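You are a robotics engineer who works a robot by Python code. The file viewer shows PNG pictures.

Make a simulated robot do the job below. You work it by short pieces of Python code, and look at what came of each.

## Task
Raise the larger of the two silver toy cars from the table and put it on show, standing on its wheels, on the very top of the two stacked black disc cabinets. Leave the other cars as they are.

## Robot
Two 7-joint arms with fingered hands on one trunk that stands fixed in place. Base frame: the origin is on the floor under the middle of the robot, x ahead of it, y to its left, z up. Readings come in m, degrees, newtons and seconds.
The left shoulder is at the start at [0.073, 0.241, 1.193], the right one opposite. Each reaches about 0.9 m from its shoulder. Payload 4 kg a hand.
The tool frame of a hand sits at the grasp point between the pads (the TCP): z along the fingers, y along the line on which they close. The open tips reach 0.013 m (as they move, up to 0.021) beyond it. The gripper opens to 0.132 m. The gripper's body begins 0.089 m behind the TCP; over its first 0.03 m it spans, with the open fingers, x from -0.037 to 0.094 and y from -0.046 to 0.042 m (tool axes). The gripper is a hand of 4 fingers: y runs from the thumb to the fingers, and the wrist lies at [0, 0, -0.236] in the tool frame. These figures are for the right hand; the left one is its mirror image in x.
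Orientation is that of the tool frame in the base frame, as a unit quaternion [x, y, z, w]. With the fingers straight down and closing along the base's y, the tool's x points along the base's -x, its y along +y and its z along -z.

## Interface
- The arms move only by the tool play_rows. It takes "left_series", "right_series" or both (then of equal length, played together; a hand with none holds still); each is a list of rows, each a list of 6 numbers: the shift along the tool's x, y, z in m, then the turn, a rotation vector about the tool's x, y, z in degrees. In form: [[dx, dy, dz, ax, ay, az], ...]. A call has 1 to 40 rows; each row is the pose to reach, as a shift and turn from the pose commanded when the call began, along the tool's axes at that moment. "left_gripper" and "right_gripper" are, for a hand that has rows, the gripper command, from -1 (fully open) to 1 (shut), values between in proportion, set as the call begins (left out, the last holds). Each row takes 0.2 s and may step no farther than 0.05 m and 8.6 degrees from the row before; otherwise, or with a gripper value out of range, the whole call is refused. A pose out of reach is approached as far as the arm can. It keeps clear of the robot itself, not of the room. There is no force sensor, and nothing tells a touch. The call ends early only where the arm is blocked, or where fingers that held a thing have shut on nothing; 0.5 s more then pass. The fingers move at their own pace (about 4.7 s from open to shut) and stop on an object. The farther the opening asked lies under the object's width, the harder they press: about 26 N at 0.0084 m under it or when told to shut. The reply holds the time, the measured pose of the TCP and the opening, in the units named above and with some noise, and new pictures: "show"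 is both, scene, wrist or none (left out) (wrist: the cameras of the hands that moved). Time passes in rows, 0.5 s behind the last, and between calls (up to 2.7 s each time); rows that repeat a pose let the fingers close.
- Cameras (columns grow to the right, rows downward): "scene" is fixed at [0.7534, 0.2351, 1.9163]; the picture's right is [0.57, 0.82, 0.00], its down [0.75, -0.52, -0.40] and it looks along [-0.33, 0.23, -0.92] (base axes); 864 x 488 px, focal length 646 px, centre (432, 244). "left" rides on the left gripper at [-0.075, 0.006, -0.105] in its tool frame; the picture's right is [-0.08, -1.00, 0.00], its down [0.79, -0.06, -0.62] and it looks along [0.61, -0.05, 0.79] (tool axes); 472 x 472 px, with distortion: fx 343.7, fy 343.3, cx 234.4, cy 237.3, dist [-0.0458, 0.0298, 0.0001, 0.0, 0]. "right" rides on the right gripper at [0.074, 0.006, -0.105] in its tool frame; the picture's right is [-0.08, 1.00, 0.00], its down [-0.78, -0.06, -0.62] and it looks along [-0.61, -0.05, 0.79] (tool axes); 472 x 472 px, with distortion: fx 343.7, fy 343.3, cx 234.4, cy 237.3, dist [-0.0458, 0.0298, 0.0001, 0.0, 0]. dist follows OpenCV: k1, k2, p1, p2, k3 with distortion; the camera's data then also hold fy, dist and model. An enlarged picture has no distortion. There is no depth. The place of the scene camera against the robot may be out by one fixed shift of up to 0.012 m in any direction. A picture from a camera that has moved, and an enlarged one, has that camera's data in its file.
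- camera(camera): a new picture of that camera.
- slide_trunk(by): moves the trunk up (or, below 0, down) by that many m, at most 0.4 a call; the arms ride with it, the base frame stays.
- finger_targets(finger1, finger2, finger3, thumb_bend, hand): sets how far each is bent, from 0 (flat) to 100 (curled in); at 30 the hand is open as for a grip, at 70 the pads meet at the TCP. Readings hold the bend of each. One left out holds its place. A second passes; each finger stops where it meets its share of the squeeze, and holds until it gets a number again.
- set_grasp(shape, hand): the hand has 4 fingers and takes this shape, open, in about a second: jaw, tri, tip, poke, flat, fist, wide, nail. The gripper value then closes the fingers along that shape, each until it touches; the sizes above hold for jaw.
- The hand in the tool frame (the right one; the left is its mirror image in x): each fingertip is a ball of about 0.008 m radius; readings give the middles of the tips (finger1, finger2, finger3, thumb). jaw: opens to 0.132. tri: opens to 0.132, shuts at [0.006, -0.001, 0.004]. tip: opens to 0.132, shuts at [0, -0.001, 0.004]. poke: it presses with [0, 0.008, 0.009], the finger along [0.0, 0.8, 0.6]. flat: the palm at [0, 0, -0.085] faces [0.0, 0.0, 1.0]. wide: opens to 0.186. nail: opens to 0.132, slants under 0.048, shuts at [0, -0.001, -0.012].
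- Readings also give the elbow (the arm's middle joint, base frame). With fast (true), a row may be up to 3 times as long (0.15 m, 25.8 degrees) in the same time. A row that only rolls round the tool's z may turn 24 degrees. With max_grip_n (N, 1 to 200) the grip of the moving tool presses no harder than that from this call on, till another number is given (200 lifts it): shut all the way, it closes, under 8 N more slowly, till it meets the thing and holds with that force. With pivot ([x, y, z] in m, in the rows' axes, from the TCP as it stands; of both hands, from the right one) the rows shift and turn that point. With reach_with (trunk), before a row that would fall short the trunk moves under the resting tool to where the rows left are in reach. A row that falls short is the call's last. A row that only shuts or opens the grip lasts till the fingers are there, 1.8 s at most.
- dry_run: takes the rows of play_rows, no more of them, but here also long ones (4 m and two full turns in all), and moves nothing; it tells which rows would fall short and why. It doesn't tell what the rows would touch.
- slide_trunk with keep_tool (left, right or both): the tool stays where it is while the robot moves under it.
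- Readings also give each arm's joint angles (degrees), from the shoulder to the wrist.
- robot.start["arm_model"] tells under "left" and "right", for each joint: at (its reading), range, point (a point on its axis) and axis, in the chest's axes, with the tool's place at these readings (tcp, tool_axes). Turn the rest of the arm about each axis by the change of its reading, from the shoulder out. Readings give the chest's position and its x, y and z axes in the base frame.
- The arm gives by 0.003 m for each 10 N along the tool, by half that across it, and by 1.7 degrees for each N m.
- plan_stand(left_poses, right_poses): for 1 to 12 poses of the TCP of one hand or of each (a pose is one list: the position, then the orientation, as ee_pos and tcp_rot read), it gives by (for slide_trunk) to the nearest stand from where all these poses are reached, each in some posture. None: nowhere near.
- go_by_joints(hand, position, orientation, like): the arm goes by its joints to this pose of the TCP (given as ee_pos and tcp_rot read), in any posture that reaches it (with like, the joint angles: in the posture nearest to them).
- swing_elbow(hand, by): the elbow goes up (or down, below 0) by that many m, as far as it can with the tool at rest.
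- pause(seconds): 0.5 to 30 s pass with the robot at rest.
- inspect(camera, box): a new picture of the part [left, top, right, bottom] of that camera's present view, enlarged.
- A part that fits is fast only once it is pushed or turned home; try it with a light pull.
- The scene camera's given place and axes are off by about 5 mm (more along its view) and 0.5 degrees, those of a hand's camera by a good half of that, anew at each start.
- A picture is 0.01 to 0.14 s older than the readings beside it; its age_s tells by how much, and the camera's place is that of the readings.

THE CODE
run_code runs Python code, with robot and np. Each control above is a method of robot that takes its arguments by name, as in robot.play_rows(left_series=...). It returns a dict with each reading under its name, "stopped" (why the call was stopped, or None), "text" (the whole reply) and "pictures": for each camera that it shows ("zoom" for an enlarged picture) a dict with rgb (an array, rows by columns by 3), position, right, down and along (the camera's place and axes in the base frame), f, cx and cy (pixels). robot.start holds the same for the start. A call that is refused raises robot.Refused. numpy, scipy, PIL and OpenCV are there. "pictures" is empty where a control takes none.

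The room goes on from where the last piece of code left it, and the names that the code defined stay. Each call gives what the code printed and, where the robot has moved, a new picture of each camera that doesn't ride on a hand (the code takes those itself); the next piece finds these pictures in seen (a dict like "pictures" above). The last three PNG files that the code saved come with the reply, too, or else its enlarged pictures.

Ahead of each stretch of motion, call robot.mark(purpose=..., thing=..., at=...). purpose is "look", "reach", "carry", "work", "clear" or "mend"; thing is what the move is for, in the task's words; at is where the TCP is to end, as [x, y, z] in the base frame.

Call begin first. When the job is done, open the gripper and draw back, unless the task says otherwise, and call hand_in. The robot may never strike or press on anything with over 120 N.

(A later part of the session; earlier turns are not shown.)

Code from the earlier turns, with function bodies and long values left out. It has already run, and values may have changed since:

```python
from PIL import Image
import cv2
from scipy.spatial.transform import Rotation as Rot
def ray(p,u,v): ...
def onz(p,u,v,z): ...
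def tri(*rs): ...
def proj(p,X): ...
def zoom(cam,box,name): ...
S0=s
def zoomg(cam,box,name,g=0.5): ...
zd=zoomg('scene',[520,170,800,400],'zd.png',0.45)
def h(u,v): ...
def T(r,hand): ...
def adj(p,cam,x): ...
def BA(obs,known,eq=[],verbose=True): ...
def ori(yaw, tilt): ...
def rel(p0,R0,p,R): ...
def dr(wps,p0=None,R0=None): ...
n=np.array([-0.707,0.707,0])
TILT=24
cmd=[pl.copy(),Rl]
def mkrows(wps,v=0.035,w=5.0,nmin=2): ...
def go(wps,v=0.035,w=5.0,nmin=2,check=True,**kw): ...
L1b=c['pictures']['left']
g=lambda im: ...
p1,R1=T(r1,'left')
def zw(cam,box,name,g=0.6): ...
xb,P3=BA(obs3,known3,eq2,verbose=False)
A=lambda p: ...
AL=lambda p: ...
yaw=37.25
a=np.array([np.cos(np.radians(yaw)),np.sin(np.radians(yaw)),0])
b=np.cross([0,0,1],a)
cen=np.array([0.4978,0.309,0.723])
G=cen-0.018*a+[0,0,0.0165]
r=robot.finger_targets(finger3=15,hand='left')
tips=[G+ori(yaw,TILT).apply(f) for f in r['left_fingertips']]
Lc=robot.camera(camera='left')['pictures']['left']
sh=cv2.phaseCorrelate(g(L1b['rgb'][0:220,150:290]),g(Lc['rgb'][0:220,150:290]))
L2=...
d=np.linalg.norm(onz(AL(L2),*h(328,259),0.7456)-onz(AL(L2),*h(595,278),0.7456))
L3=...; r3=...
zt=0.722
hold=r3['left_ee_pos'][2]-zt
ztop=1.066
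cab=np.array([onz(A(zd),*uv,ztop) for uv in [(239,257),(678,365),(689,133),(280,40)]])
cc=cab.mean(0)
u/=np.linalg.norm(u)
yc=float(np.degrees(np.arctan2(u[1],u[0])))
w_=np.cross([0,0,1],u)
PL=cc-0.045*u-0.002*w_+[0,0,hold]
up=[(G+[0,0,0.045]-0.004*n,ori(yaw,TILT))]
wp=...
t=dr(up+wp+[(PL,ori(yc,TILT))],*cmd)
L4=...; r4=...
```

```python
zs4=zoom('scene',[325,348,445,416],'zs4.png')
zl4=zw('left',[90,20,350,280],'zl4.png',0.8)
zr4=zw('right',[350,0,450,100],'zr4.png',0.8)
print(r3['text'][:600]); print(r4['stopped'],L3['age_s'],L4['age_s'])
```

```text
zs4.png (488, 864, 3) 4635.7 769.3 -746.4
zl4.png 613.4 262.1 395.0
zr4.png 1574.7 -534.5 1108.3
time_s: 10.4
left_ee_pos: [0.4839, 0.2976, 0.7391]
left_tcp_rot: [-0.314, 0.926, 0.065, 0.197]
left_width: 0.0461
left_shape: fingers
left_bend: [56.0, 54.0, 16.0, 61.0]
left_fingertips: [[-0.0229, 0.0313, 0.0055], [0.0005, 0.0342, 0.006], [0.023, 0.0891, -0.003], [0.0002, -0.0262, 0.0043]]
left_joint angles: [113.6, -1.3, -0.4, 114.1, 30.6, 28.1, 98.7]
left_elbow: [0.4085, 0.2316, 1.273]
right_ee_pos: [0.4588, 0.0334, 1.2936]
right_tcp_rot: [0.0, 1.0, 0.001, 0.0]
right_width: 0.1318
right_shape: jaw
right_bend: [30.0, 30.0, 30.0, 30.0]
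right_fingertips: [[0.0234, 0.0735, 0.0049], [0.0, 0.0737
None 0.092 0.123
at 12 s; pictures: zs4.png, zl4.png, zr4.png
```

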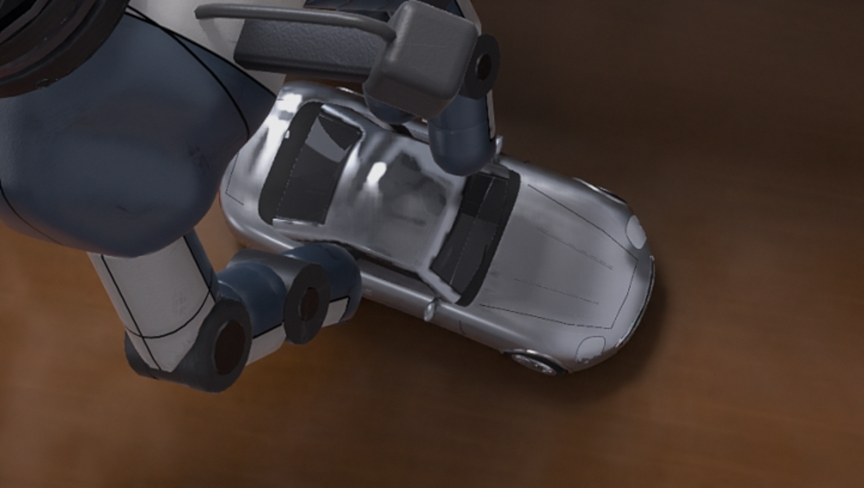

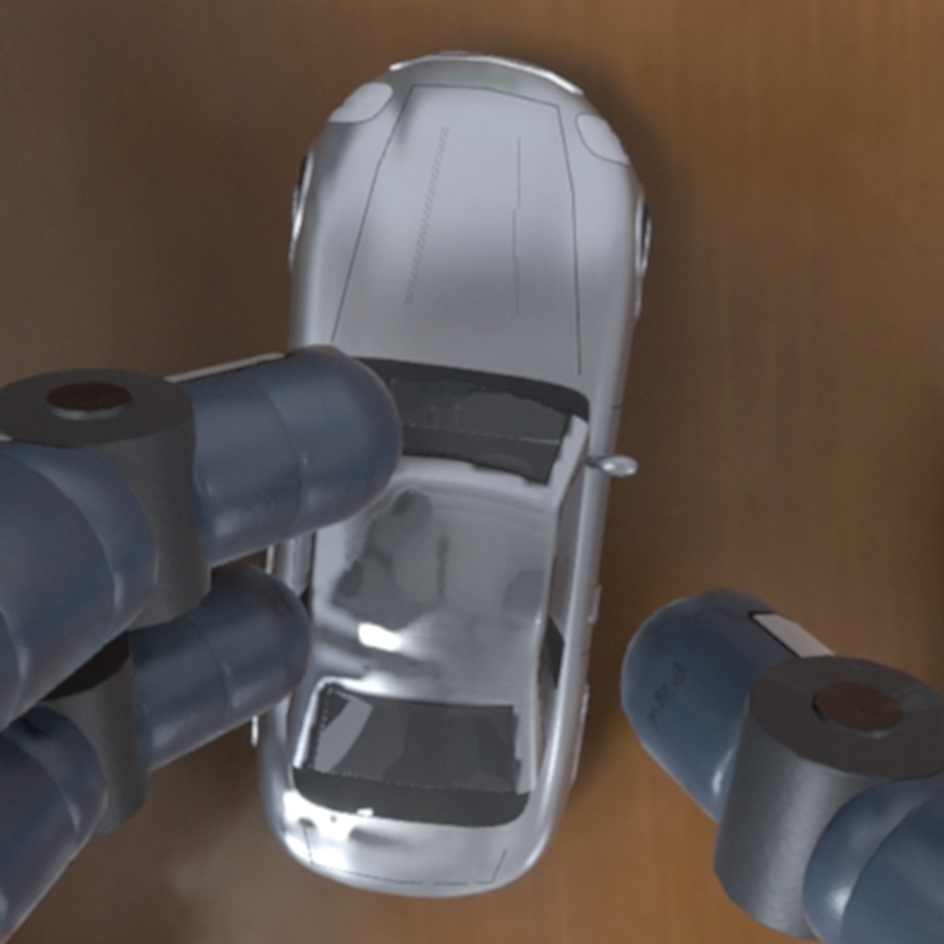

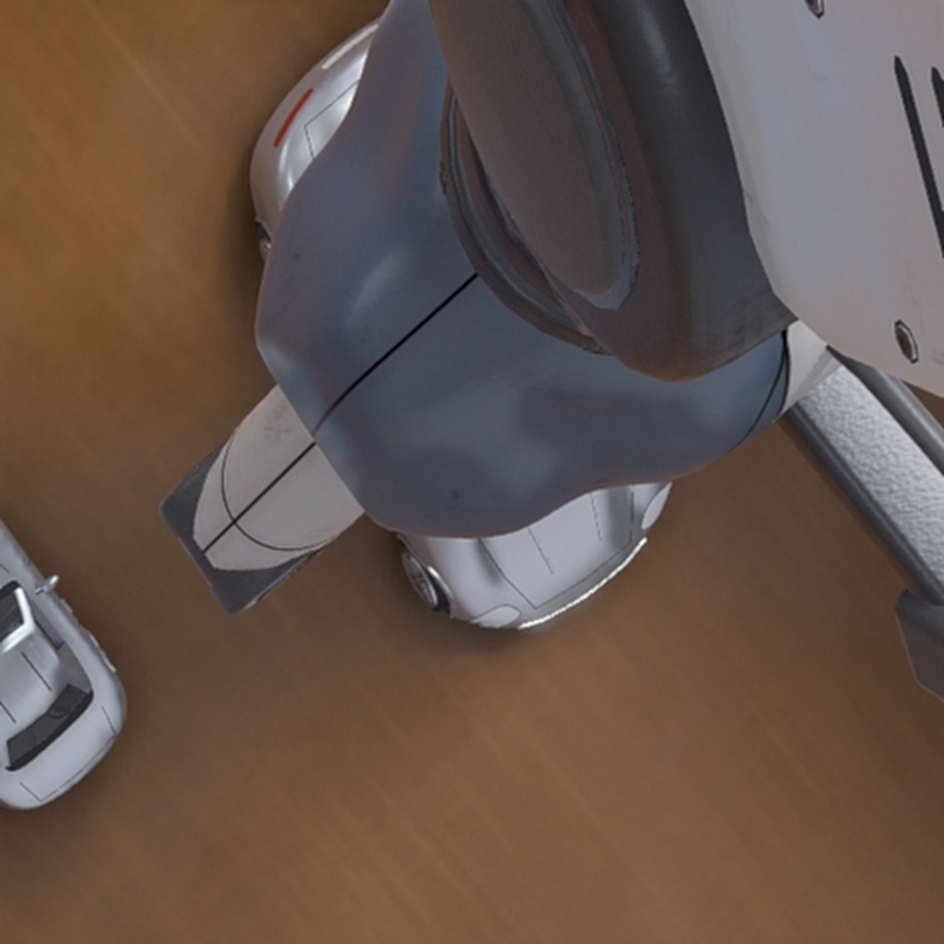

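```python
zh_=P3['hoL2'][2]-0.0008
hl=onz(AL(zl4),*h(332,340),zh_); hr=onz(AL(zl4),*h(580,374),zh_)
tl=onz(AL(zl4),*h(312,864),0.740); tr=onz(AL(zl4),*h(494,882),0.740)
d=(hl+hr-tl-tr)/2; yaw2=float(np.degrees(np.arctan2(d[1],d[0]))); print(np.linalg.norm(d[:2]),np.linalg.norm(hl-hr),yaw2)
a=np.array([np.cos(np.radians(yaw2)),np.sin(np.radians(yaw2)),0]); b=np.cross([0,0,1],a)
cen2=(hl+hr)/2-0.0188*a; cen2[2]=0.722; print(cen2,cen2-cen)
def ori2(yaw,tilt,roll=1.0):
    return Rot.from_euler('z',yaw,degrees=True)*Rot.from_euler('x',roll,degrees=True)*ori(0,tilt)
for T2 in (16,18):
    G2=cen2-0.0135*a-0.002*b+[0,0,0.0153]
    for f in ([-0.023,0.033,0.0055],[0,0.033,0.006],[0.023,0.086,-0.0005],[0,-0.028,0.0043],[0,-0.046,0.0043]):
        t=G2+ori2(yaw2,T2).apply(f); print(np.array([(t-cen2)@a,(t-cen2)@b,(t-cen)@n,t[2]-0.722]))
    for back in (0.035,0.045,0.055,0.065):
        PL=cc-back*u+[0,0,0.0155]
        wp=[(G2,ori2(yaw2,T2)),(G2+[0,0,0.04],ori2(yaw2,T2)),(G2+0.03*a-0.04*n+[0,0,0.13],ori2(yaw2,T2)),([0.585,0.355,1.05],ori2(38,T2)),([0.605,0.48,1.14],ori2(39,T2)),(PL+[0,0,0.03],ori2(yc,T2)),(PL,ori2(yc,T2))]
        print(T2,back,dr(wp,*cmd)[:110])
```

```text
0.07173149464720621 0.03243535328165781 34.29921573138713
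[0.4957 0.313  0.722 ] [-0.0021  0.004  -0.001 ]
[0.0101 0.031  0.0329 0.0169]
[-0.0118  0.0311  0.0371  0.0101]
[-0.0357  0.0841  0.0936  0.0109]
[-0.0123 -0.0299 -0.0228  0.0107]
[-0.0123 -0.0479 -0.0405  0.0104]
16 0.035 left hand would fall short: row 6, 7 (row 6: the arm is stretched; short by 0.016 m and 0.0 degrees; the last 
16 0.045 every row is in reach
16 0.055 every row is in reach
16 0.065 every row is in reach
[0.0101 0.031  0.0329 0.0178]
[-0.0116  0.0311  0.037   0.0102]
[-0.0355  0.0841  0.0935  0.0102]
[-0.0122 -0.0299 -0.0228  0.0107]
[-0.0122 -0.0479 -0.0405  0.0104]
18 0.035 left hand would fall short: row 6 (row 6: the arm is stretched; short by 0.003 m and 0.0 degrees; another post
18 0.045 every row is in reach
18 0.055 every row is in reach
18 0.065 every row is in reach
at 12 s; pictures: scene
```

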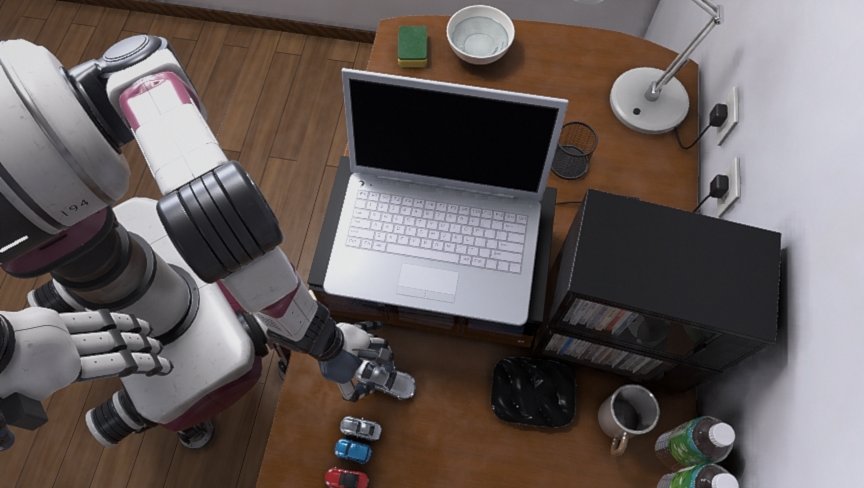

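```python
T2=16
G2=cen2-0.0135*a-0.002*b+[0,0,0.016]
def sv(p,name,gm=0.7): Image.fromarray((255*(p['rgb']/255.)**gm).astype(np.uint8)).resize((944,944),Image.LANCZOS).save(name)
def fr(r): print(r['time_s'],r['left_ee_pos'],r['left_bend'],r['left_fingertips'],r['left_width'])
robot.mark(purpose='mend',thing='the larger silver toy car',at=list(map(float,G2)))
r=robot.finger_targets(finger1=48,finger2=48,finger3=19,thumb_bend=49,hand='left'); fr(r)
f=np.array(r['left_fingertips'])
if f[0,1]>0.037 and f[1,1]>0.037 and f[3,1]<-0.03:
    r5=go([(G2+[0,0,0.028],ori2(yaw2+0.5,T2+2)),(G2,ori2(yaw2,T2))],v=0.014,w=4,max_grip_n=22)
    L5=robot.camera(camera='left')['pictures']['left']; sv(L5,'l5.png')
    if r5['stopped'] is None and abs(r5['left_ee_pos'][2]-G2[2])<0.002:
        r6=robot.finger_targets(finger1=70,finger2=70,thumb_bend=70,hand='left'); fr(r6)
        r6=robot.pause(seconds=1.0); fr(r6)
        L6=robot.camera(camera='left')['pictures']['left']; sv(L6,'l6.png')
```

```text
13.0 [0.4882, 0.2952, 0.7844] [51.0, 48.0, 19.0, 50.0] [[-0.0233, 0.0401, 0.0057], [0.0002, 0.0442, 0.0049], [0.023, 0.0855, -0.0003], [0.0002, -0.0447, 0.0027]] 0.0718
5 rows; target [0.4857 0.3037 0.738 ]
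time_s: 14.5
left_ee_pos: [0.4857, 0.3028, 0.7387]
left_tcp_rot: [-0.292, 0.946, 0.048, 0.132]
left_width: 0.0761
left_shape: fingers
left_bend: [48.0, 48.0, 19.0, 50.0]
left_fingertips: [[-0.0222, 0.0433, 0.0049], [0.0002, 0.0442, 0.0049], [0.023, 0.0855, -0.0003], [0.0002, -0.0447, 0.0027]]
left_joint angles: [115.0, 1.8, -2.3, 110.4, 29.2, 15.9, 92.8]
left_elbow: [0.4054, 0.2542, 1.2813]
right_ee_pos: [0.4588, 0.0333, 1.2937]
right_tcp_rot: [0.0, 1.0, 0.001, 0.0]
right_width: 0.1318
right_shape: jaw
right_bend: [30.0, 30.0, 30.0, 30.0]
right_fingertips: [[0.0234, 0.0735, 0.0049], [0.0, 0.0737, 0.0057], [-0.023, 0.0741, 0.0047], [0.0001, -0.0748, 0.0033]]
right_joint angles: [158.8, -3.9, 50.6, 67.8, -17.6, -92.0, -42.3]
right_elbow: [0.2388, -0.194, 1.491]
left joints allow a turn about the tool's z of: [100.0, -150.0]
trunk travel left (down, up): [-0.206, 0.145]
chest position: [0.0533, 0.0008, 1.1951]
chest axes: [[0.9962, 0.0, -0.0866], [0.0, 1.0, 0.0], [0.0866, 0.0, 0.9962]]
15.8 [0.4864, 0.3032, 0.7389] [54.0, 53.0, 19.0, 66.0] [[-0.0224, 0.0335, 0.0091], [0.0002, 0.0349, 0.0083], [0.023, 0.0855, -0.0003], [0.0, -0.024, 0.0069]] 0.0456
16.8 [0.4863, 0.3032, 0.7389] [54.0, 53.0, 19.0, 66.0] [[-0.0224, 0.0335, 0.0091], [0.0002, 0.0349, 0.0083], [0.023, 0.0855, -0.0003], [0.0, -0.024, 0.0069]] 0.0456
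at 17 s; pictures: scene, l5.png, l6.png
```

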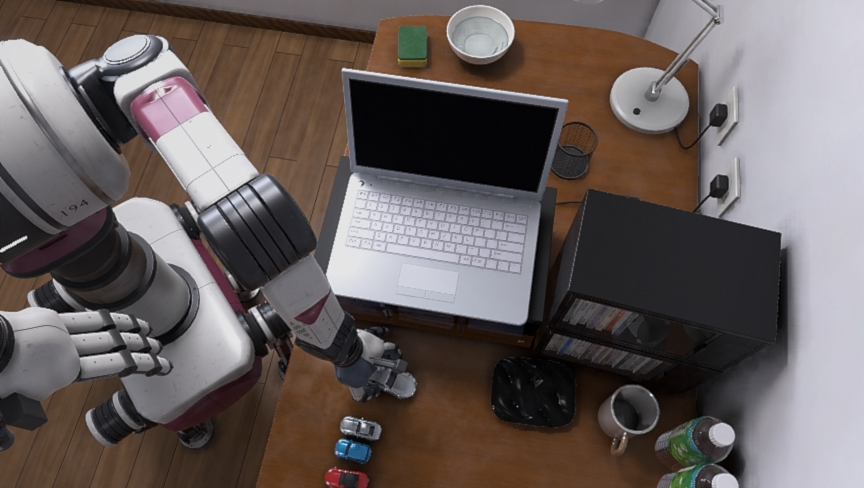

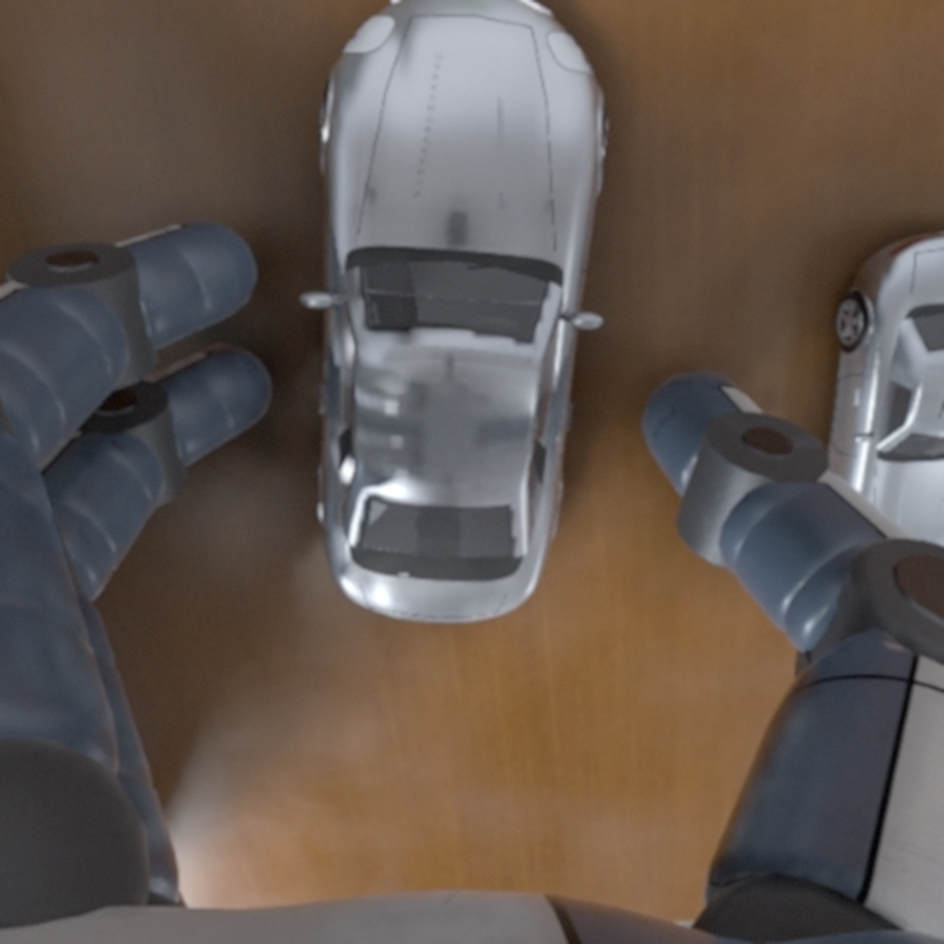

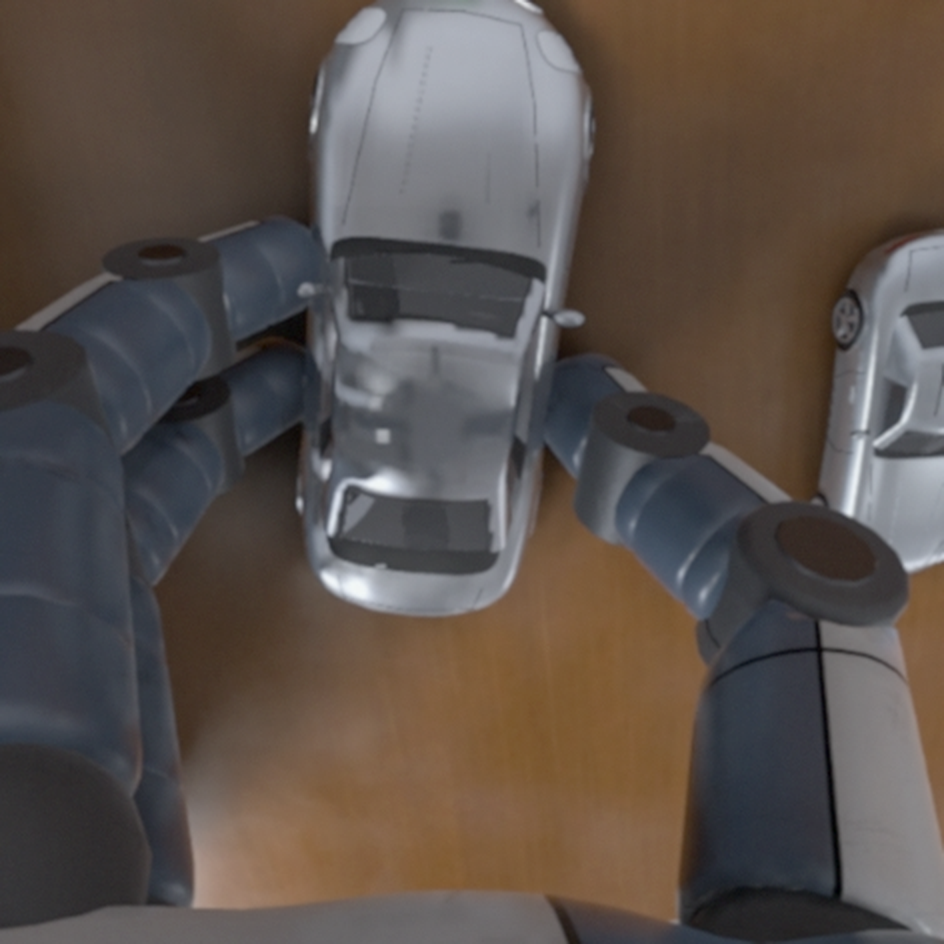

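```python
hold=0.7389-0.722
PL=cc-0.058*u-0.005*w_+[0,0,hold]
robot.mark(purpose='carry',thing='the larger silver toy car',at=list(map(float,PL)))
r7=go([(G2+[0,0,0.04]-0.005*n,ori2(yaw2,T2))],v=0.011); 
L7=robot.camera(camera='left')['pictures']['left']; sv(L7,'l7.png')
def held(L):
    tm=cv2.matchTemplate(g(L['rgb']),g(L6['rgb'][110:290,162:265]),cv2.TM_CCOEFF_NORMED); _,mx,_,loc=cv2.minMaxLoc(tm); print('match',mx,loc)
    return mx>0.7 and abs(loc[0]-162)<8 and abs(loc[1]-110)<6
if held(L7) and r7['left_width']>0.04:
    wp=[(G2+0.03*a-0.042*n+[0,0,0.125],ori2(yaw2,T2)),([0.585,0.355,1.05],ori2(37,T2)),([0.603,0.48,1.14],ori2(39,T2)),(PL+[0,0,0.032],ori2(yc,T2))]
    r8=go(wp,v=0.034)
    if r8:
        L8=robot.camera(camera='left')['pictures']['left']; sv(L8,'l8.png'); held(L8)
```

```text
5 rows; target [0.4892 0.3002 0.778 ]
time_s: 18.2
left_ee_pos: [0.4895, 0.2996, 0.7786]
left_tcp_rot: [-0.292, 0.946, 0.048, 0.134]
left_width: 0.0453
left_shape: fingers
left_bend: [54.0, 53.0, 19.0, 66.0]
left_fingertips: [[-0.0224, 0.0335, 0.0091], [0.0002, 0.0349, 0.0083], [0.023, 0.0855, -0.0003], [0.0, -0.024, 0.0069]]
left_joint angles: [121.7, -0.3, -3.3, 114.2, 31.1, 12.6, 92.2]
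left_elbow: [0.3955, 0.244, 1.3202]
right_ee_pos: [0.4588, 0.0335, 1.2936]
right_tcp_rot: [0.0, 1.0, 0.001, 0.0]
right_width: 0.1318
right_shape: jaw
right_bend: [30.0, 30.0, 30.0, 30.0]
right_fingertips: [[0.0234, 0.0735, 0.0049], [0.0, 0.0737, 0.0057], [-0.023, 0.0741, 0.0047], [0.0001, -0.0748, 0.0033]]
right_joint angles: [158.8, -3.9, 50.6, 67.8, -17.6, -92.0, -42.3]
right_elbow: [0.2388, -0.194, 1.491]
left joints allow a turn about the tool's z of: [120.0, -150.0]
trunk travel left (down, up): [-0.206, 0.145]
chest position: [0.0534, 0.0009, 1.1951]
chest axes: [[0.9962, 0.0, -0.0866], [0.0, 1.0, -0.0001], [0.0866, 0.0001, 0.9962]]
match 0.8653653860092163 (162, 109)
26 rows; target [0.6216 0.6756 1.1149]
time_s: 23.8
left_ee_pos: [0.6209, 0.675, 1.1141]
left_tcp_rot: [-0.339, 0.93, 0.054, 0.129]
left_width: 0.0454
left_shape: fingers
left_bend: [54.0, 53.0, 19.0, 66.0]
left_fingertips: [[-0.0224, 0.0335, 0.0091], [0.0002, 0.0349, 0.0083], [0.023, 0.0855, -0.0003], [0.0, -0.024, 0.0069]]
left_joint angles: [126.9, 28.4, -36.5, 31.9, 17.6, -71.4, 87.1]
left_elbow: [0.3339, 0.4217, 1.3292]
right_ee_pos: [0.459, 0.0335, 1.2937]
right_tcp_rot: [0.0, 1.0, 0.001, 0.0]
right_width: 0.1318
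right_shape: jaw
right_bend: [30.0, 30.0, 30.0, 30.0]
right_fingertips: [[0.0234, 0.0735, 0.0049], [0.0, 0.0737, 0.0057], [-0.023, 0.0741, 0.0047], [0.0001, -0.0748, 0.0033]]
right_joint angles: [158.9, -3.9, 50.6, 67.8, -17.6, -92.0, -42.3]
right_elbow: [0.2388, -0.194, 1.491]
left joints allow a turn about the tool's z of: [270.0, -90.0]
trunk travel left (down, up): [-0.206, 0.145]
chest position: [0.0536, 0.0009, 1.1949]
chest axes: [[0.9962, 0.0, -0.087], [0.0, 1.0, -0.0001], [0.087, 0.0001, 0.9962]]
match 0.7519403100013733 (162, 108)
at 24 s; pictures: scene, l7.png, l8.png
```

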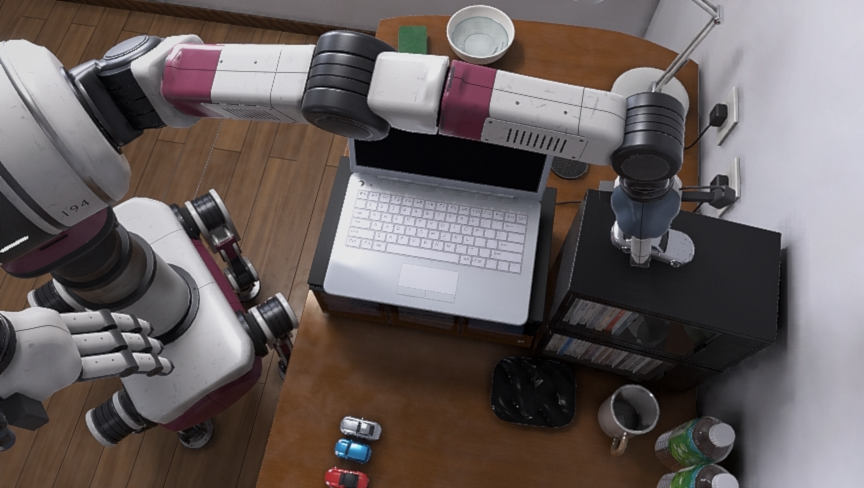

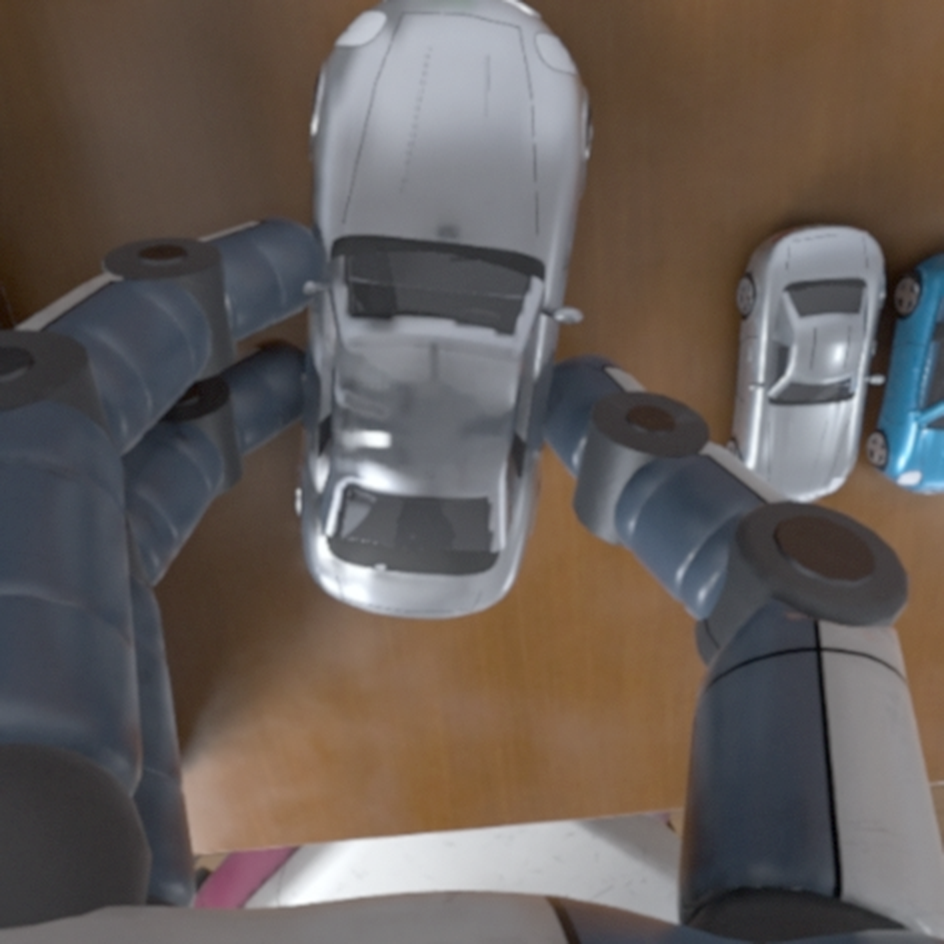

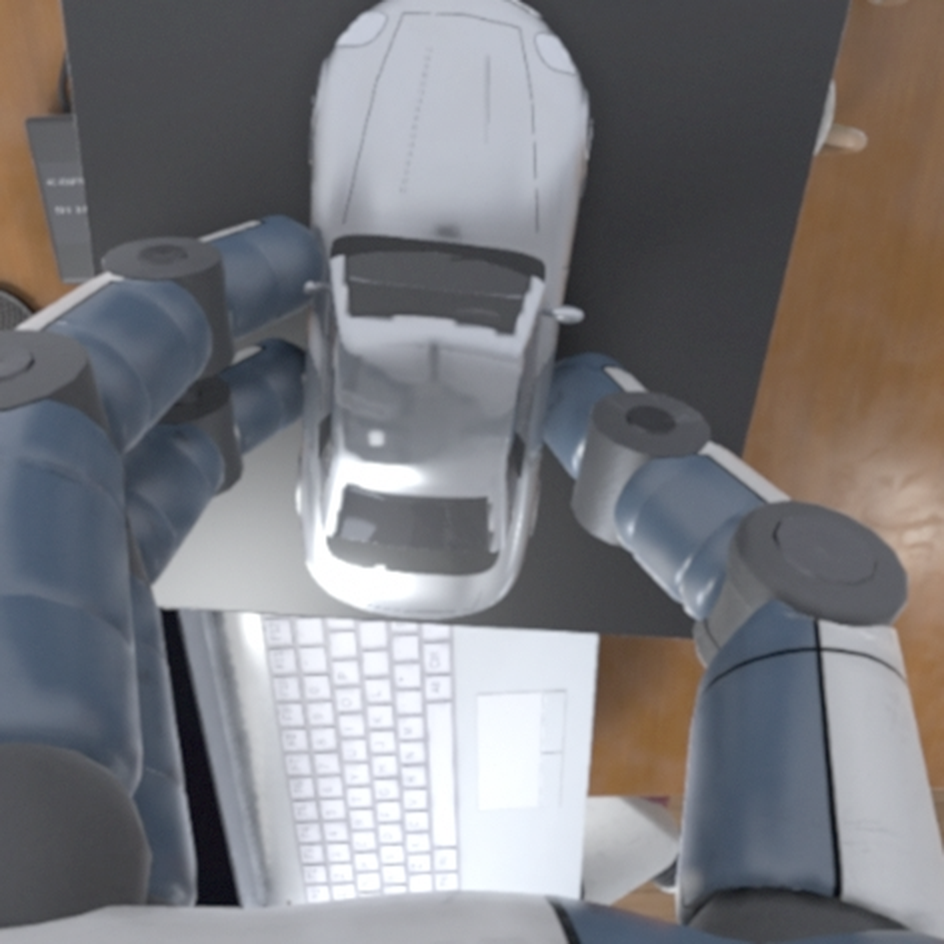

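```python
L8=robot.camera(camera='left')['pictures']['left']
im=L8['rgb'].astype(float); chroma=im[...,0]-im[...,2]; gr=im.mean(2)
def edge(img,v,u0,u1):
    prof=img[v-1:v+2,u0:u1].mean(0); d=np.abs(np.diff(prof)); k=int(np.argmax(d)); lo=max(k-2,0); ww=d[lo:k+3]
    return u0+0.5+(np.arange(lo,lo+len(ww))*ww).sum()/ww.sum()
Le=[(edge(im[...,0],v,26,40),v) for v in (3,8,13,18)]
Re=[(edge(im[...,0],v,int(425-v*0.235)-7,int(425-v*0.235)+8),v) for v in (8,15,25,100,130,160,200)]
print(Le,Re)
for zz in (1.060,1.063,1.066,1.069,1.072):
    l=[(onz(AL(L8),*q,zz)-cc)@w_ for q in Le]; r_=[(onz(AL(L8),*q,zz)-cc)@w_ for q in Re]
    c4=np.array([onz(A(zd),*uv,zz) for uv in [(239,257),(678,365),(689,133),(280,40)]])
    print(zz,np.array(l),np.array(r_),np.mean(l)-np.mean(r_[:3]),'scene',(c4[3]-c4[0])@w_,'near edge',(onz(AL(L8),*h(600,632),zz)-cc)@u,(c4[0]-cc)@u)
# pitch of the car in the hand
def pts_tool(L,uvs):
    return [cv2.undistortPoints(np.array([[h(*q)]],float),np.array([[343.7,0,234.4],[0,343.3,237.3],[0,0,1.]]),L['dist'])[0,0] for q in uvs]
p0=cv2.goodFeaturesToTrack(cv2.cvtColor(L6['rgb'],cv2.COLOR_RGB2GRAY),60,0.01,6,mask=cv2.rectangle(np.zeros((472,472),np.uint8),(165,3),(275,300),255,-1))
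zl8=zw('left',[60,0,380,320],'zl8.png',1.0)
zs8=zoomg('scene',[580,190,740,300],'zs8.png',0.6)
```

```text
[(np.float64(30.563725490196077), 3), (np.float64(31.174641148325357), 8), (np.float64(31.72685185185185), 13), (np.float64(32.38292682926829), 18)] [(np.float64(422.5982142857143), 8), (np.float64(420.74590163934425), 15), (np.float64(418.52479338842977), 25), (np.float64(400.7564102564103), 100), (np.float64(393.7590361445783), 130), (np.float64(386.73333333333335), 160), (np.float64(377.34177215189874), 200)]
1.06 [0.0853 0.0854 0.0854 0.0854] [-0.0855 -0.0855 -0.0856 -0.0855 -0.0855 -0.0855 -0.0856] 0.1709146911698241 scene 0.16660102650297579 near edge -0.14187372823275002 -0.138423913227978
1.063 [0.0838 0.0838 0.0839 0.0839] [-0.0842 -0.0841 -0.0842 -0.0841 -0.0842 -0.0842 -0.0842] 0.16798672496805003 scene 0.1660095316763859 near edge -0.13979452343672288 -0.13880270349578916
1.066 [0.0823 0.0823 0.0823 0.0823] [-0.0828 -0.0827 -0.0828 -0.0828 -0.0828 -0.0828 -0.0828] 0.16505875876627568 scene 0.16541803684979614 near edge -0.13771531864069553 -0.13918149376360023
1.069 [0.0807 0.0808 0.0808 0.0808] [-0.0814 -0.0813 -0.0814 -0.0814 -0.0814 -0.0814 -0.0814] 0.16213079256450164 scene 0.16482654202320612 near edge -0.1356361138446683 -0.13956028403141144
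1.072 [0.0792 0.0792 0.0793 0.0793] [-0.08   -0.0799 -0.08   -0.08   -0.08   -0.08   -0.08  ] 0.15920282636272737 scene 0.16423504719661633 near edge -0.13355690904864104 -0.1399390742992226
zl8.png 498.0 257.2 350.5
zs8.png (488, 864, 3) 2865.7 -579.5 239.6
at 24 s; pictures: zl8.png, zs8.png
```

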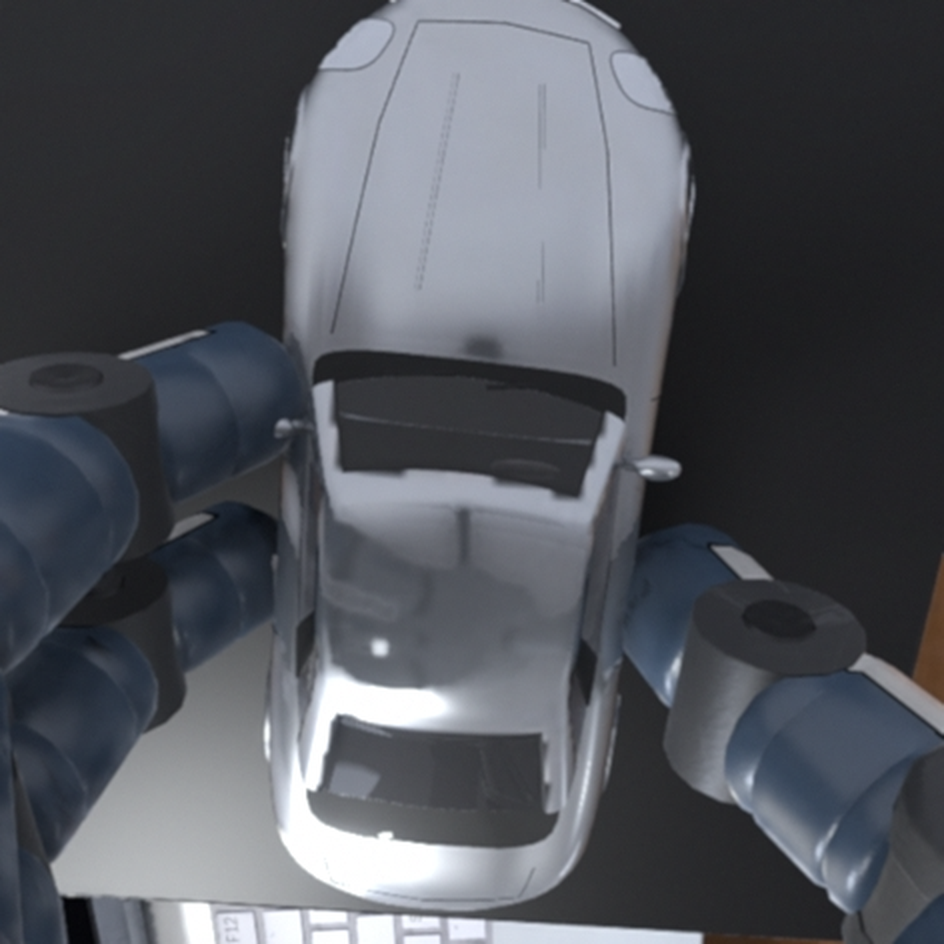

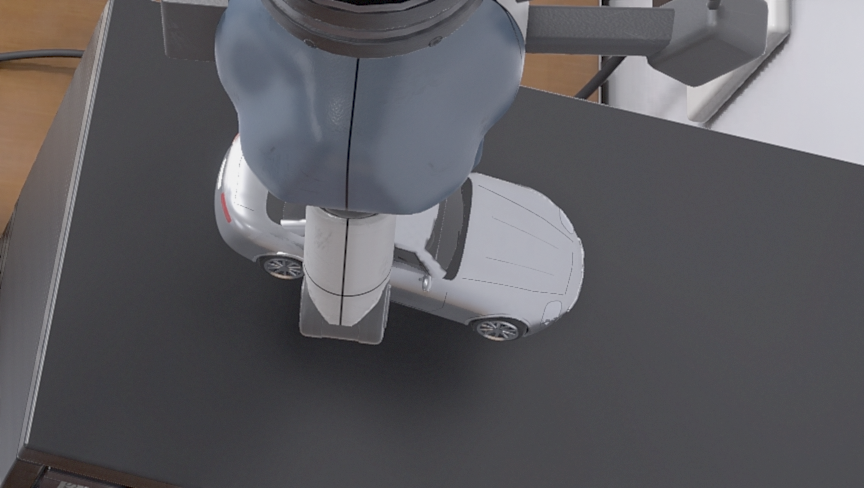

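```python
cmd[0]=np.array(r8['left_ee_pos'])*0.7+cmd[0]*0.3
PL=cc-0.05*u-0.005*w_; PL[2]=1.0655+0.0165
robot.mark(purpose='carry',thing='the larger silver toy car',at=list(map(float,PL)))
r9=go([(PL+[0,0,0.012],ori2(yc,T2)),(PL,ori2(yc,T2))],v=0.007)
L9=robot.camera(camera='left')['pictures']['left']; sv(L9,'l9.png'); held(L9)
zl9=zw('left',[60,0,380,320],'zl9.png',1.0)
zs9=zoomg('scene',[580,190,740,300],'zs9.png',0.6)
```

```text
7 rows; target [0.6278 0.6808 1.082 ]
time_s: 25.6
left_ee_pos: [0.6285, 0.6809, 1.0842]
left_tcp_rot: [-0.339, 0.93, 0.056, 0.129]
left_width: 0.0455
left_shape: fingers
left_bend: [54.0, 53.0, 19.0, 66.0]
left_fingertips: [[-0.0224, 0.0335, 0.0091], [0.0002, 0.0349, 0.0083], [0.023, 0.0855, -0.0003], [0.0, -0.024, 0.0069]]
left_joint angles: [122.9, 29.6, -35.0, 30.3, 18.4, -69.2, 87.2]
left_elbow: [0.3419, 0.4242, 1.3043]
right_ee_pos: [0.4587, 0.0333, 1.2937]
right_tcp_rot: [0.0, 1.0, 0.001, 0.0]
right_width: 0.1318
right_shape: jaw
right_bend: [30.0, 30.0, 30.0, 30.0]
right_fingertips: [[0.0234, 0.0735, 0.0049], [0.0, 0.0737, 0.0057], [-0.023, 0.0741, 0.0047], [0.0001, -0.0748, 0.0033]]
right_joint angles: [158.8, -3.9, 50.6, 67.8, -17.6, -92.0, -42.3]
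right_elbow: [0.2388, -0.194, 1.491]
left joints allow a turn about the tool's z of: [270.0, -90.0]
trunk travel left (down, up): [-0.206, 0.145]
chest position: [0.0532, 0.0007, 1.195]
chest axes: [[0.9962, 0.0, -0.0865], [0.0, 1.0, 0.0001], [0.0865, -0.0001, 0.9962]]
match 0.7146459817886353 (162, 109)
zl9.png 498.0 257.2 350.5
zs9.png (488, 864, 3) 2865.7 -579.5 239.6
at 26 s; pictures: scene, l9.png, zl9.png, zs9.png
```

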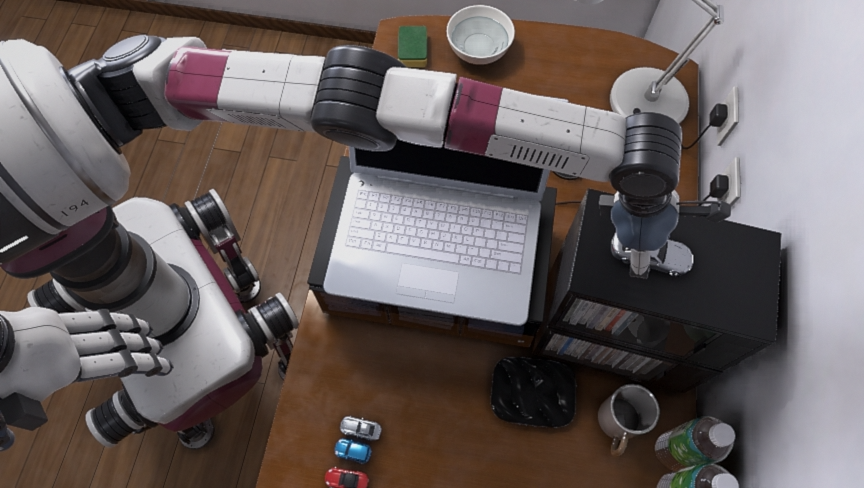

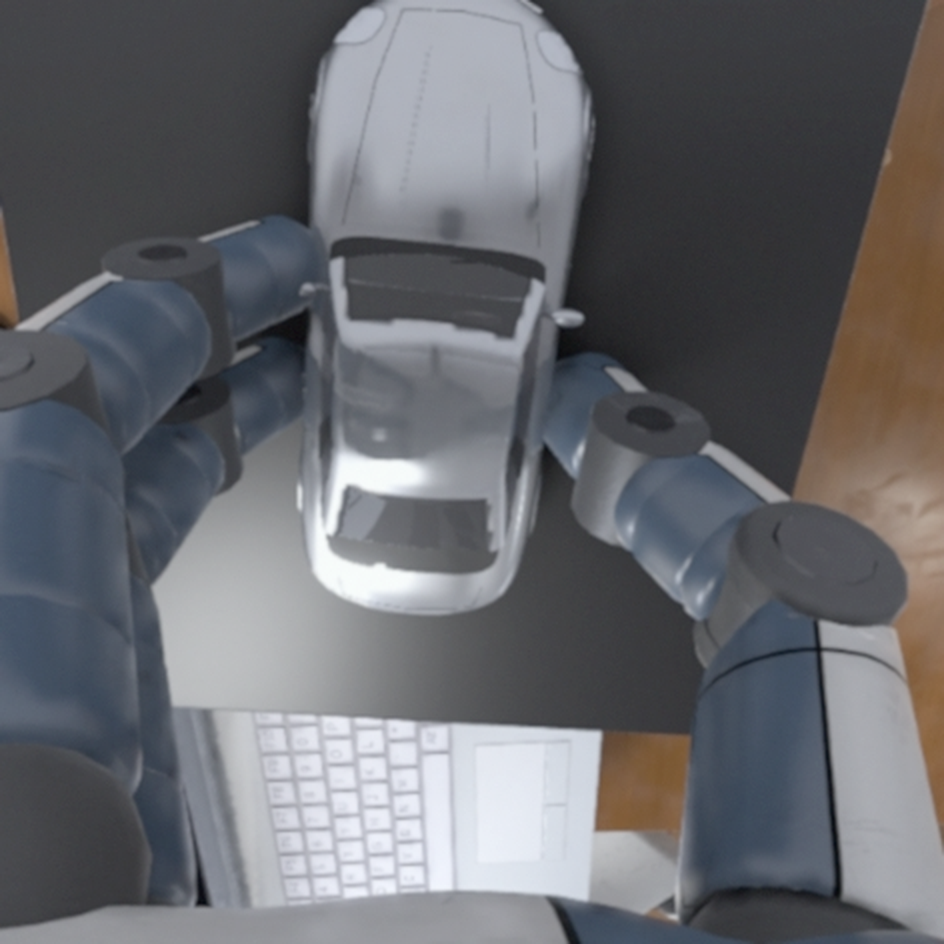

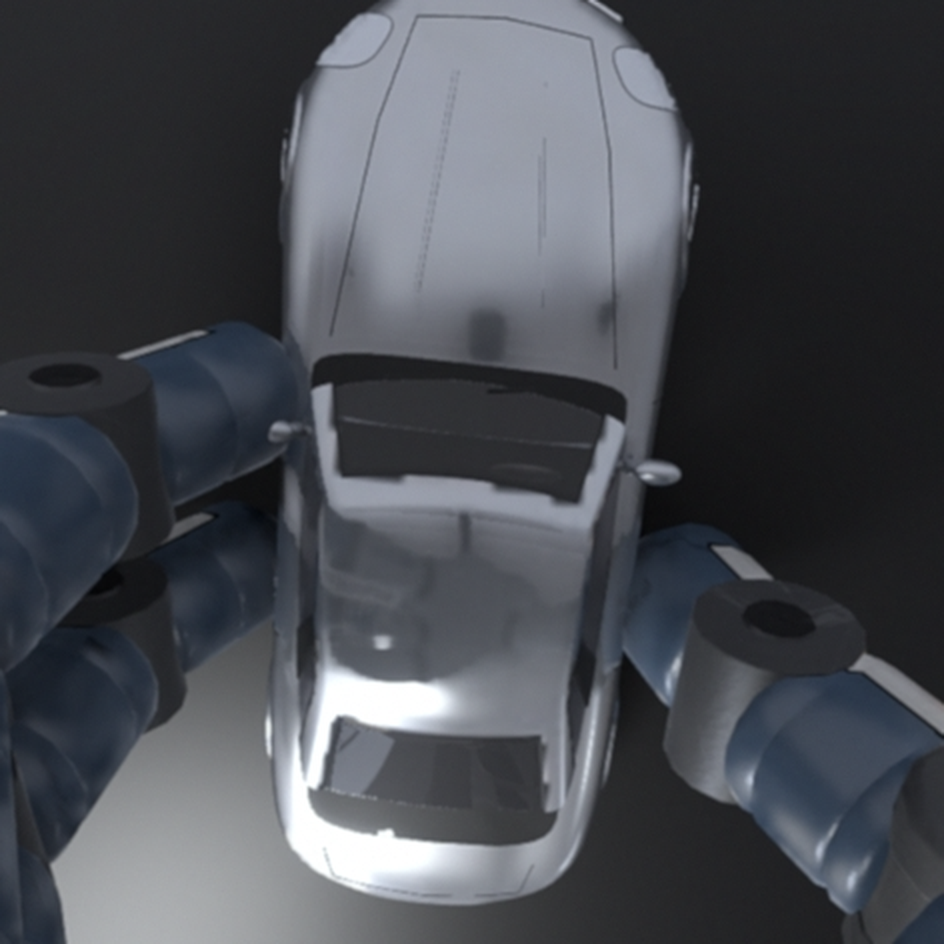

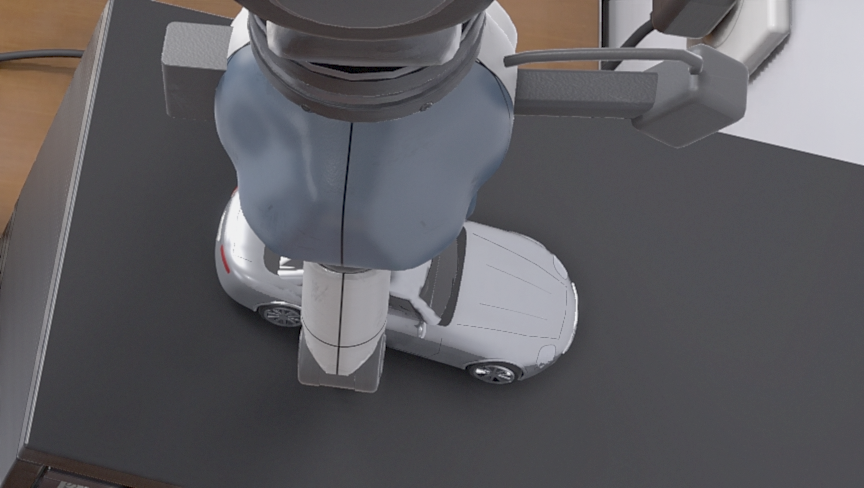

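```python
END=PL-0.15*u+[0,0,0.16]
wp=[(PL-0.018*u+[0,0,0.05],ori2(yc,T2)),(END,ori2(yc,T2+8))]
t=robot.dry_run(left_series=mkrows(wp,v=0.028))['text'];print(t[:200])
if 'every row' in t:
    robot.mark(purpose='clear',thing='the larger silver toy car',at=list(map(float,END)))
    r10=robot.finger_targets(finger1=42,finger2=42,thumb_bend=45,hand='left'); fr(r10)
    f=np.array(r10['left_fingertips'])
    if min(f[0,1],f[1,1])>0.042 and f[3,1]<-0.033:
        r11=go(wp,v=0.028)
    L11=robot.camera(camera='left')['pictures']['left']; sv(L11,'l11.png')
    zs11=zoomg('scene',[550,180,800,350],'zs11.png',0.6)
```

```text
every row is in reach
left fingertips at the last pose, as now bent (base frame): [[0.51, 0.625, 1.244], [0.493, 0.613, 1.235], [0.442, 0.635, 1.235], [0.53, 0.568, 1.236]]
27.1 [0.6284, 0.681, 1.0837] [42.0, 42.0, 19.0, 43.0] [[-0.023, 0.0541, 0.0059], [-0.0007, 0.0543, 0.0056], [0.023, 0.0855, -0.0003], [0.0, -0.0523, 0.0039]] 0.0934
11 rows; target [0.5129 0.5843 1.242 ]
time_s: 29.8
left_ee_pos: [0.5132, 0.5846, 1.2446]
left_tcp_rot: [-0.334, 0.919, 0.08, 0.195]
left_width: 0.0928
left_shape: fingers
left_bend: [42.0, 42.0, 19.0, 43.0]
left_fingertips: [[-0.023, 0.0541, 0.0059], [-0.0011, 0.0537, 0.005], [0.023, 0.0855, -0.0003], [0.0, -0.051, 0.0041]]
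left_joint angles: [163.2, 5.2, -44.6, 84.0, 13.8, -52.7, 82.7]
left_elbow: [0.2173, 0.2938, 1.5031]
right_ee_pos: [0.459, 0.0331, 1.2934]
right_tcp_rot: [0.0, 1.0, 0.001, 0.0]
right_width: 0.1318
right_shape: jaw
right_bend: [30.0, 30.0, 30.0, 30.0]
right_fingertips: [[0.0234, 0.0735, 0.0049], [0.0, 0.0737, 0.0057], [-0.023, 0.0741, 0.0047], [0.0001, -0.0748, 0.0033]]
right_joint angles: [158.8, -3.9, 50.6, 67.8, -17.6, -92.1, -42.3]
right_elbow: [0.2388, -0.194, 1.491]
left joints allow a turn about the tool's z of: [260.0, -120.0]
trunk travel left (down, up): [-0.206, 0.145]
chest position: [0.0535, 0.0007, 1.1949]
chest axes: [[0.9962, 0.0, -0.0869], [0.0, 1.0, 0.0001], [0.0869, -0.0001, 0.9962]]
zs11.png (488, 864, 3) 1854.3 -265.6 183.7
at 30 s; pictures: scene, l11.png, zs11.png
```

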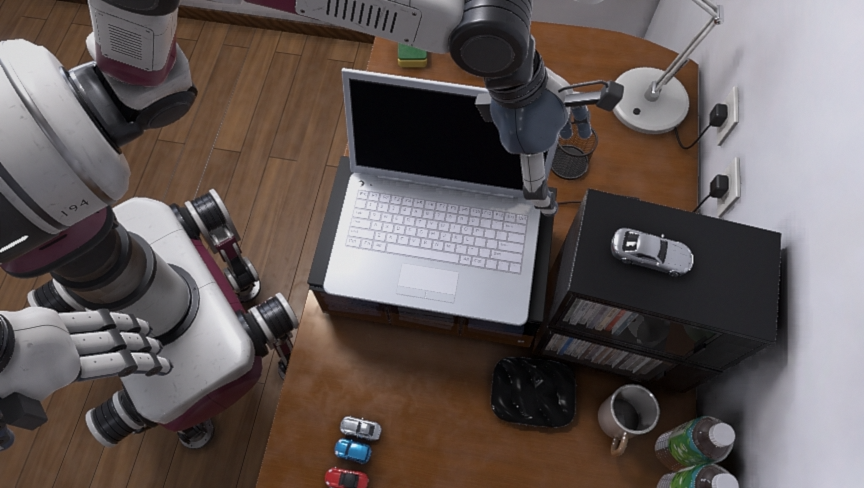

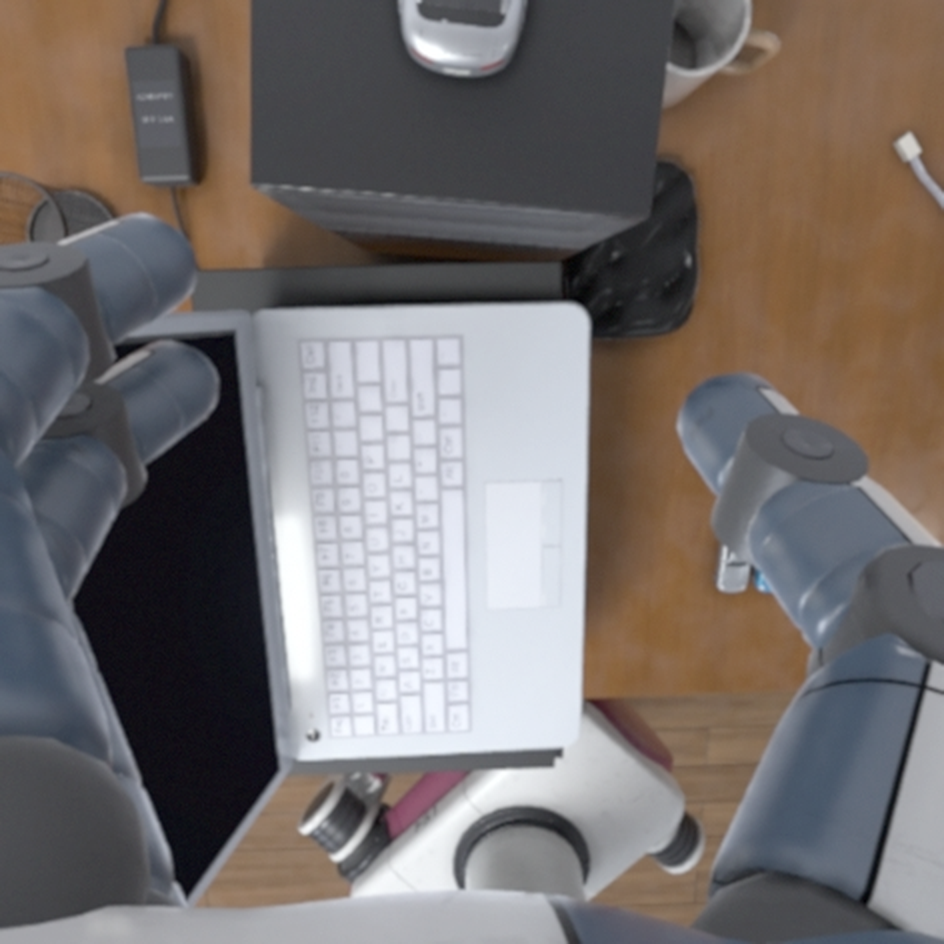

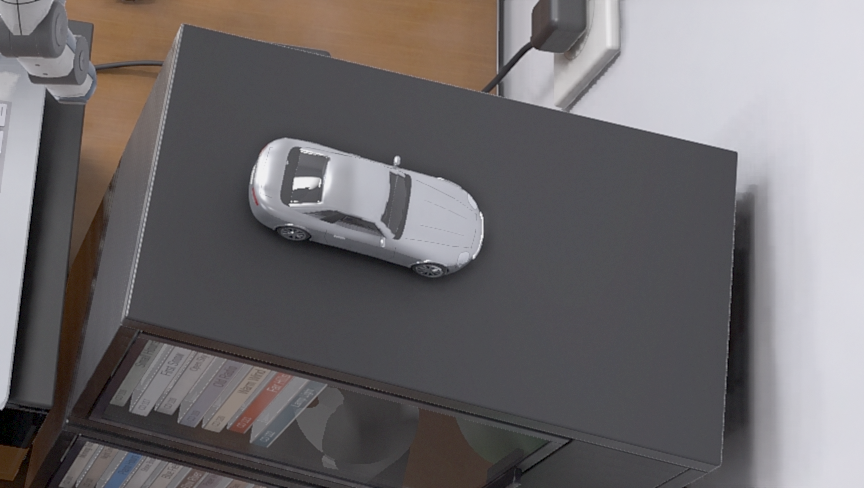

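```python
zs12=zoomg('scene',[580,190,740,300],'zs12.png',0.6)
tm=cv2.matchTemplate(g(zs12['rgb']),g(zs9['rgb'][260:395,440:590]),cv2.TM_CCOEFF_NORMED); print('car nose since set down',cv2.minMaxLoc(tm)[1::2],'was (440,260)')
S1=robot.camera(camera='scene')['pictures']['scene']
for nme,(x0,y0,x1,y1) in dict(small=(338,414,384,441),blue=(332,438,374,464),red=(322,464,372,484),laptop=(335,185,520,320),mug=(596,382,662,455),cab=(545,290,780,380),pouch=(488,355,580,430),bottle=(652,412,740,470),bowl=(445,45,470,66),lamp=(640,70,692,135)).items():
    tm=cv2.matchTemplate(g(S1['rgb']),g(S0['rgb'][y0:y1,x0:x1]),cv2.TM_CCOEFF_NORMED); _,mx,_,loc=cv2.minMaxLoc(tm); print(nme,round(mx,2),loc[0]-x0,loc[1]-y0)
```

```text
zs12.png (488, 864, 3) 2865.7 -579.5 239.6
car nose since set down (0.9883584976196289, (440, 260)) was (440,260)
small 0.99 0 0
blue 0.99 0 0
red 0.99 0 0
laptop 1.0 0 0
mug 1.0 0 0
cab 1.0 0 0
pouch 1.0 0 0
bottle 1.0 0 0
bowl 0.75 -379 -2
lamp 1.0 0 0
at 30 s; pictures: zs12.png
```

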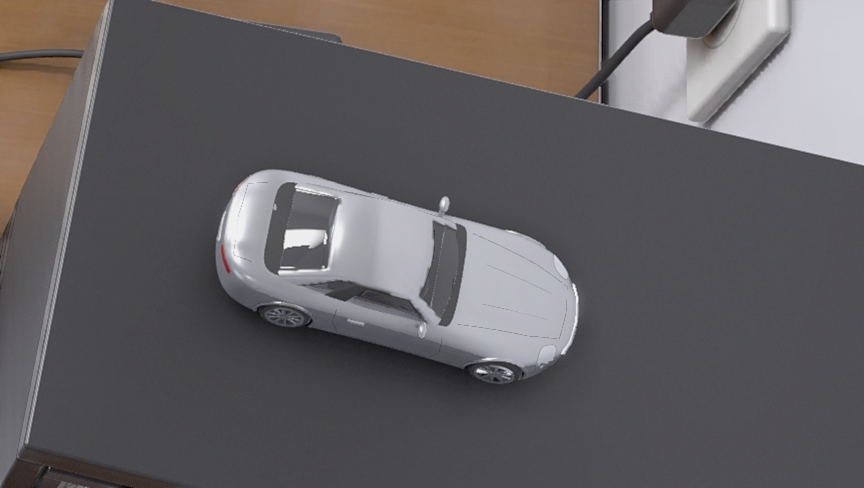

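Request:
hand_in()

```text
Handed in.
```

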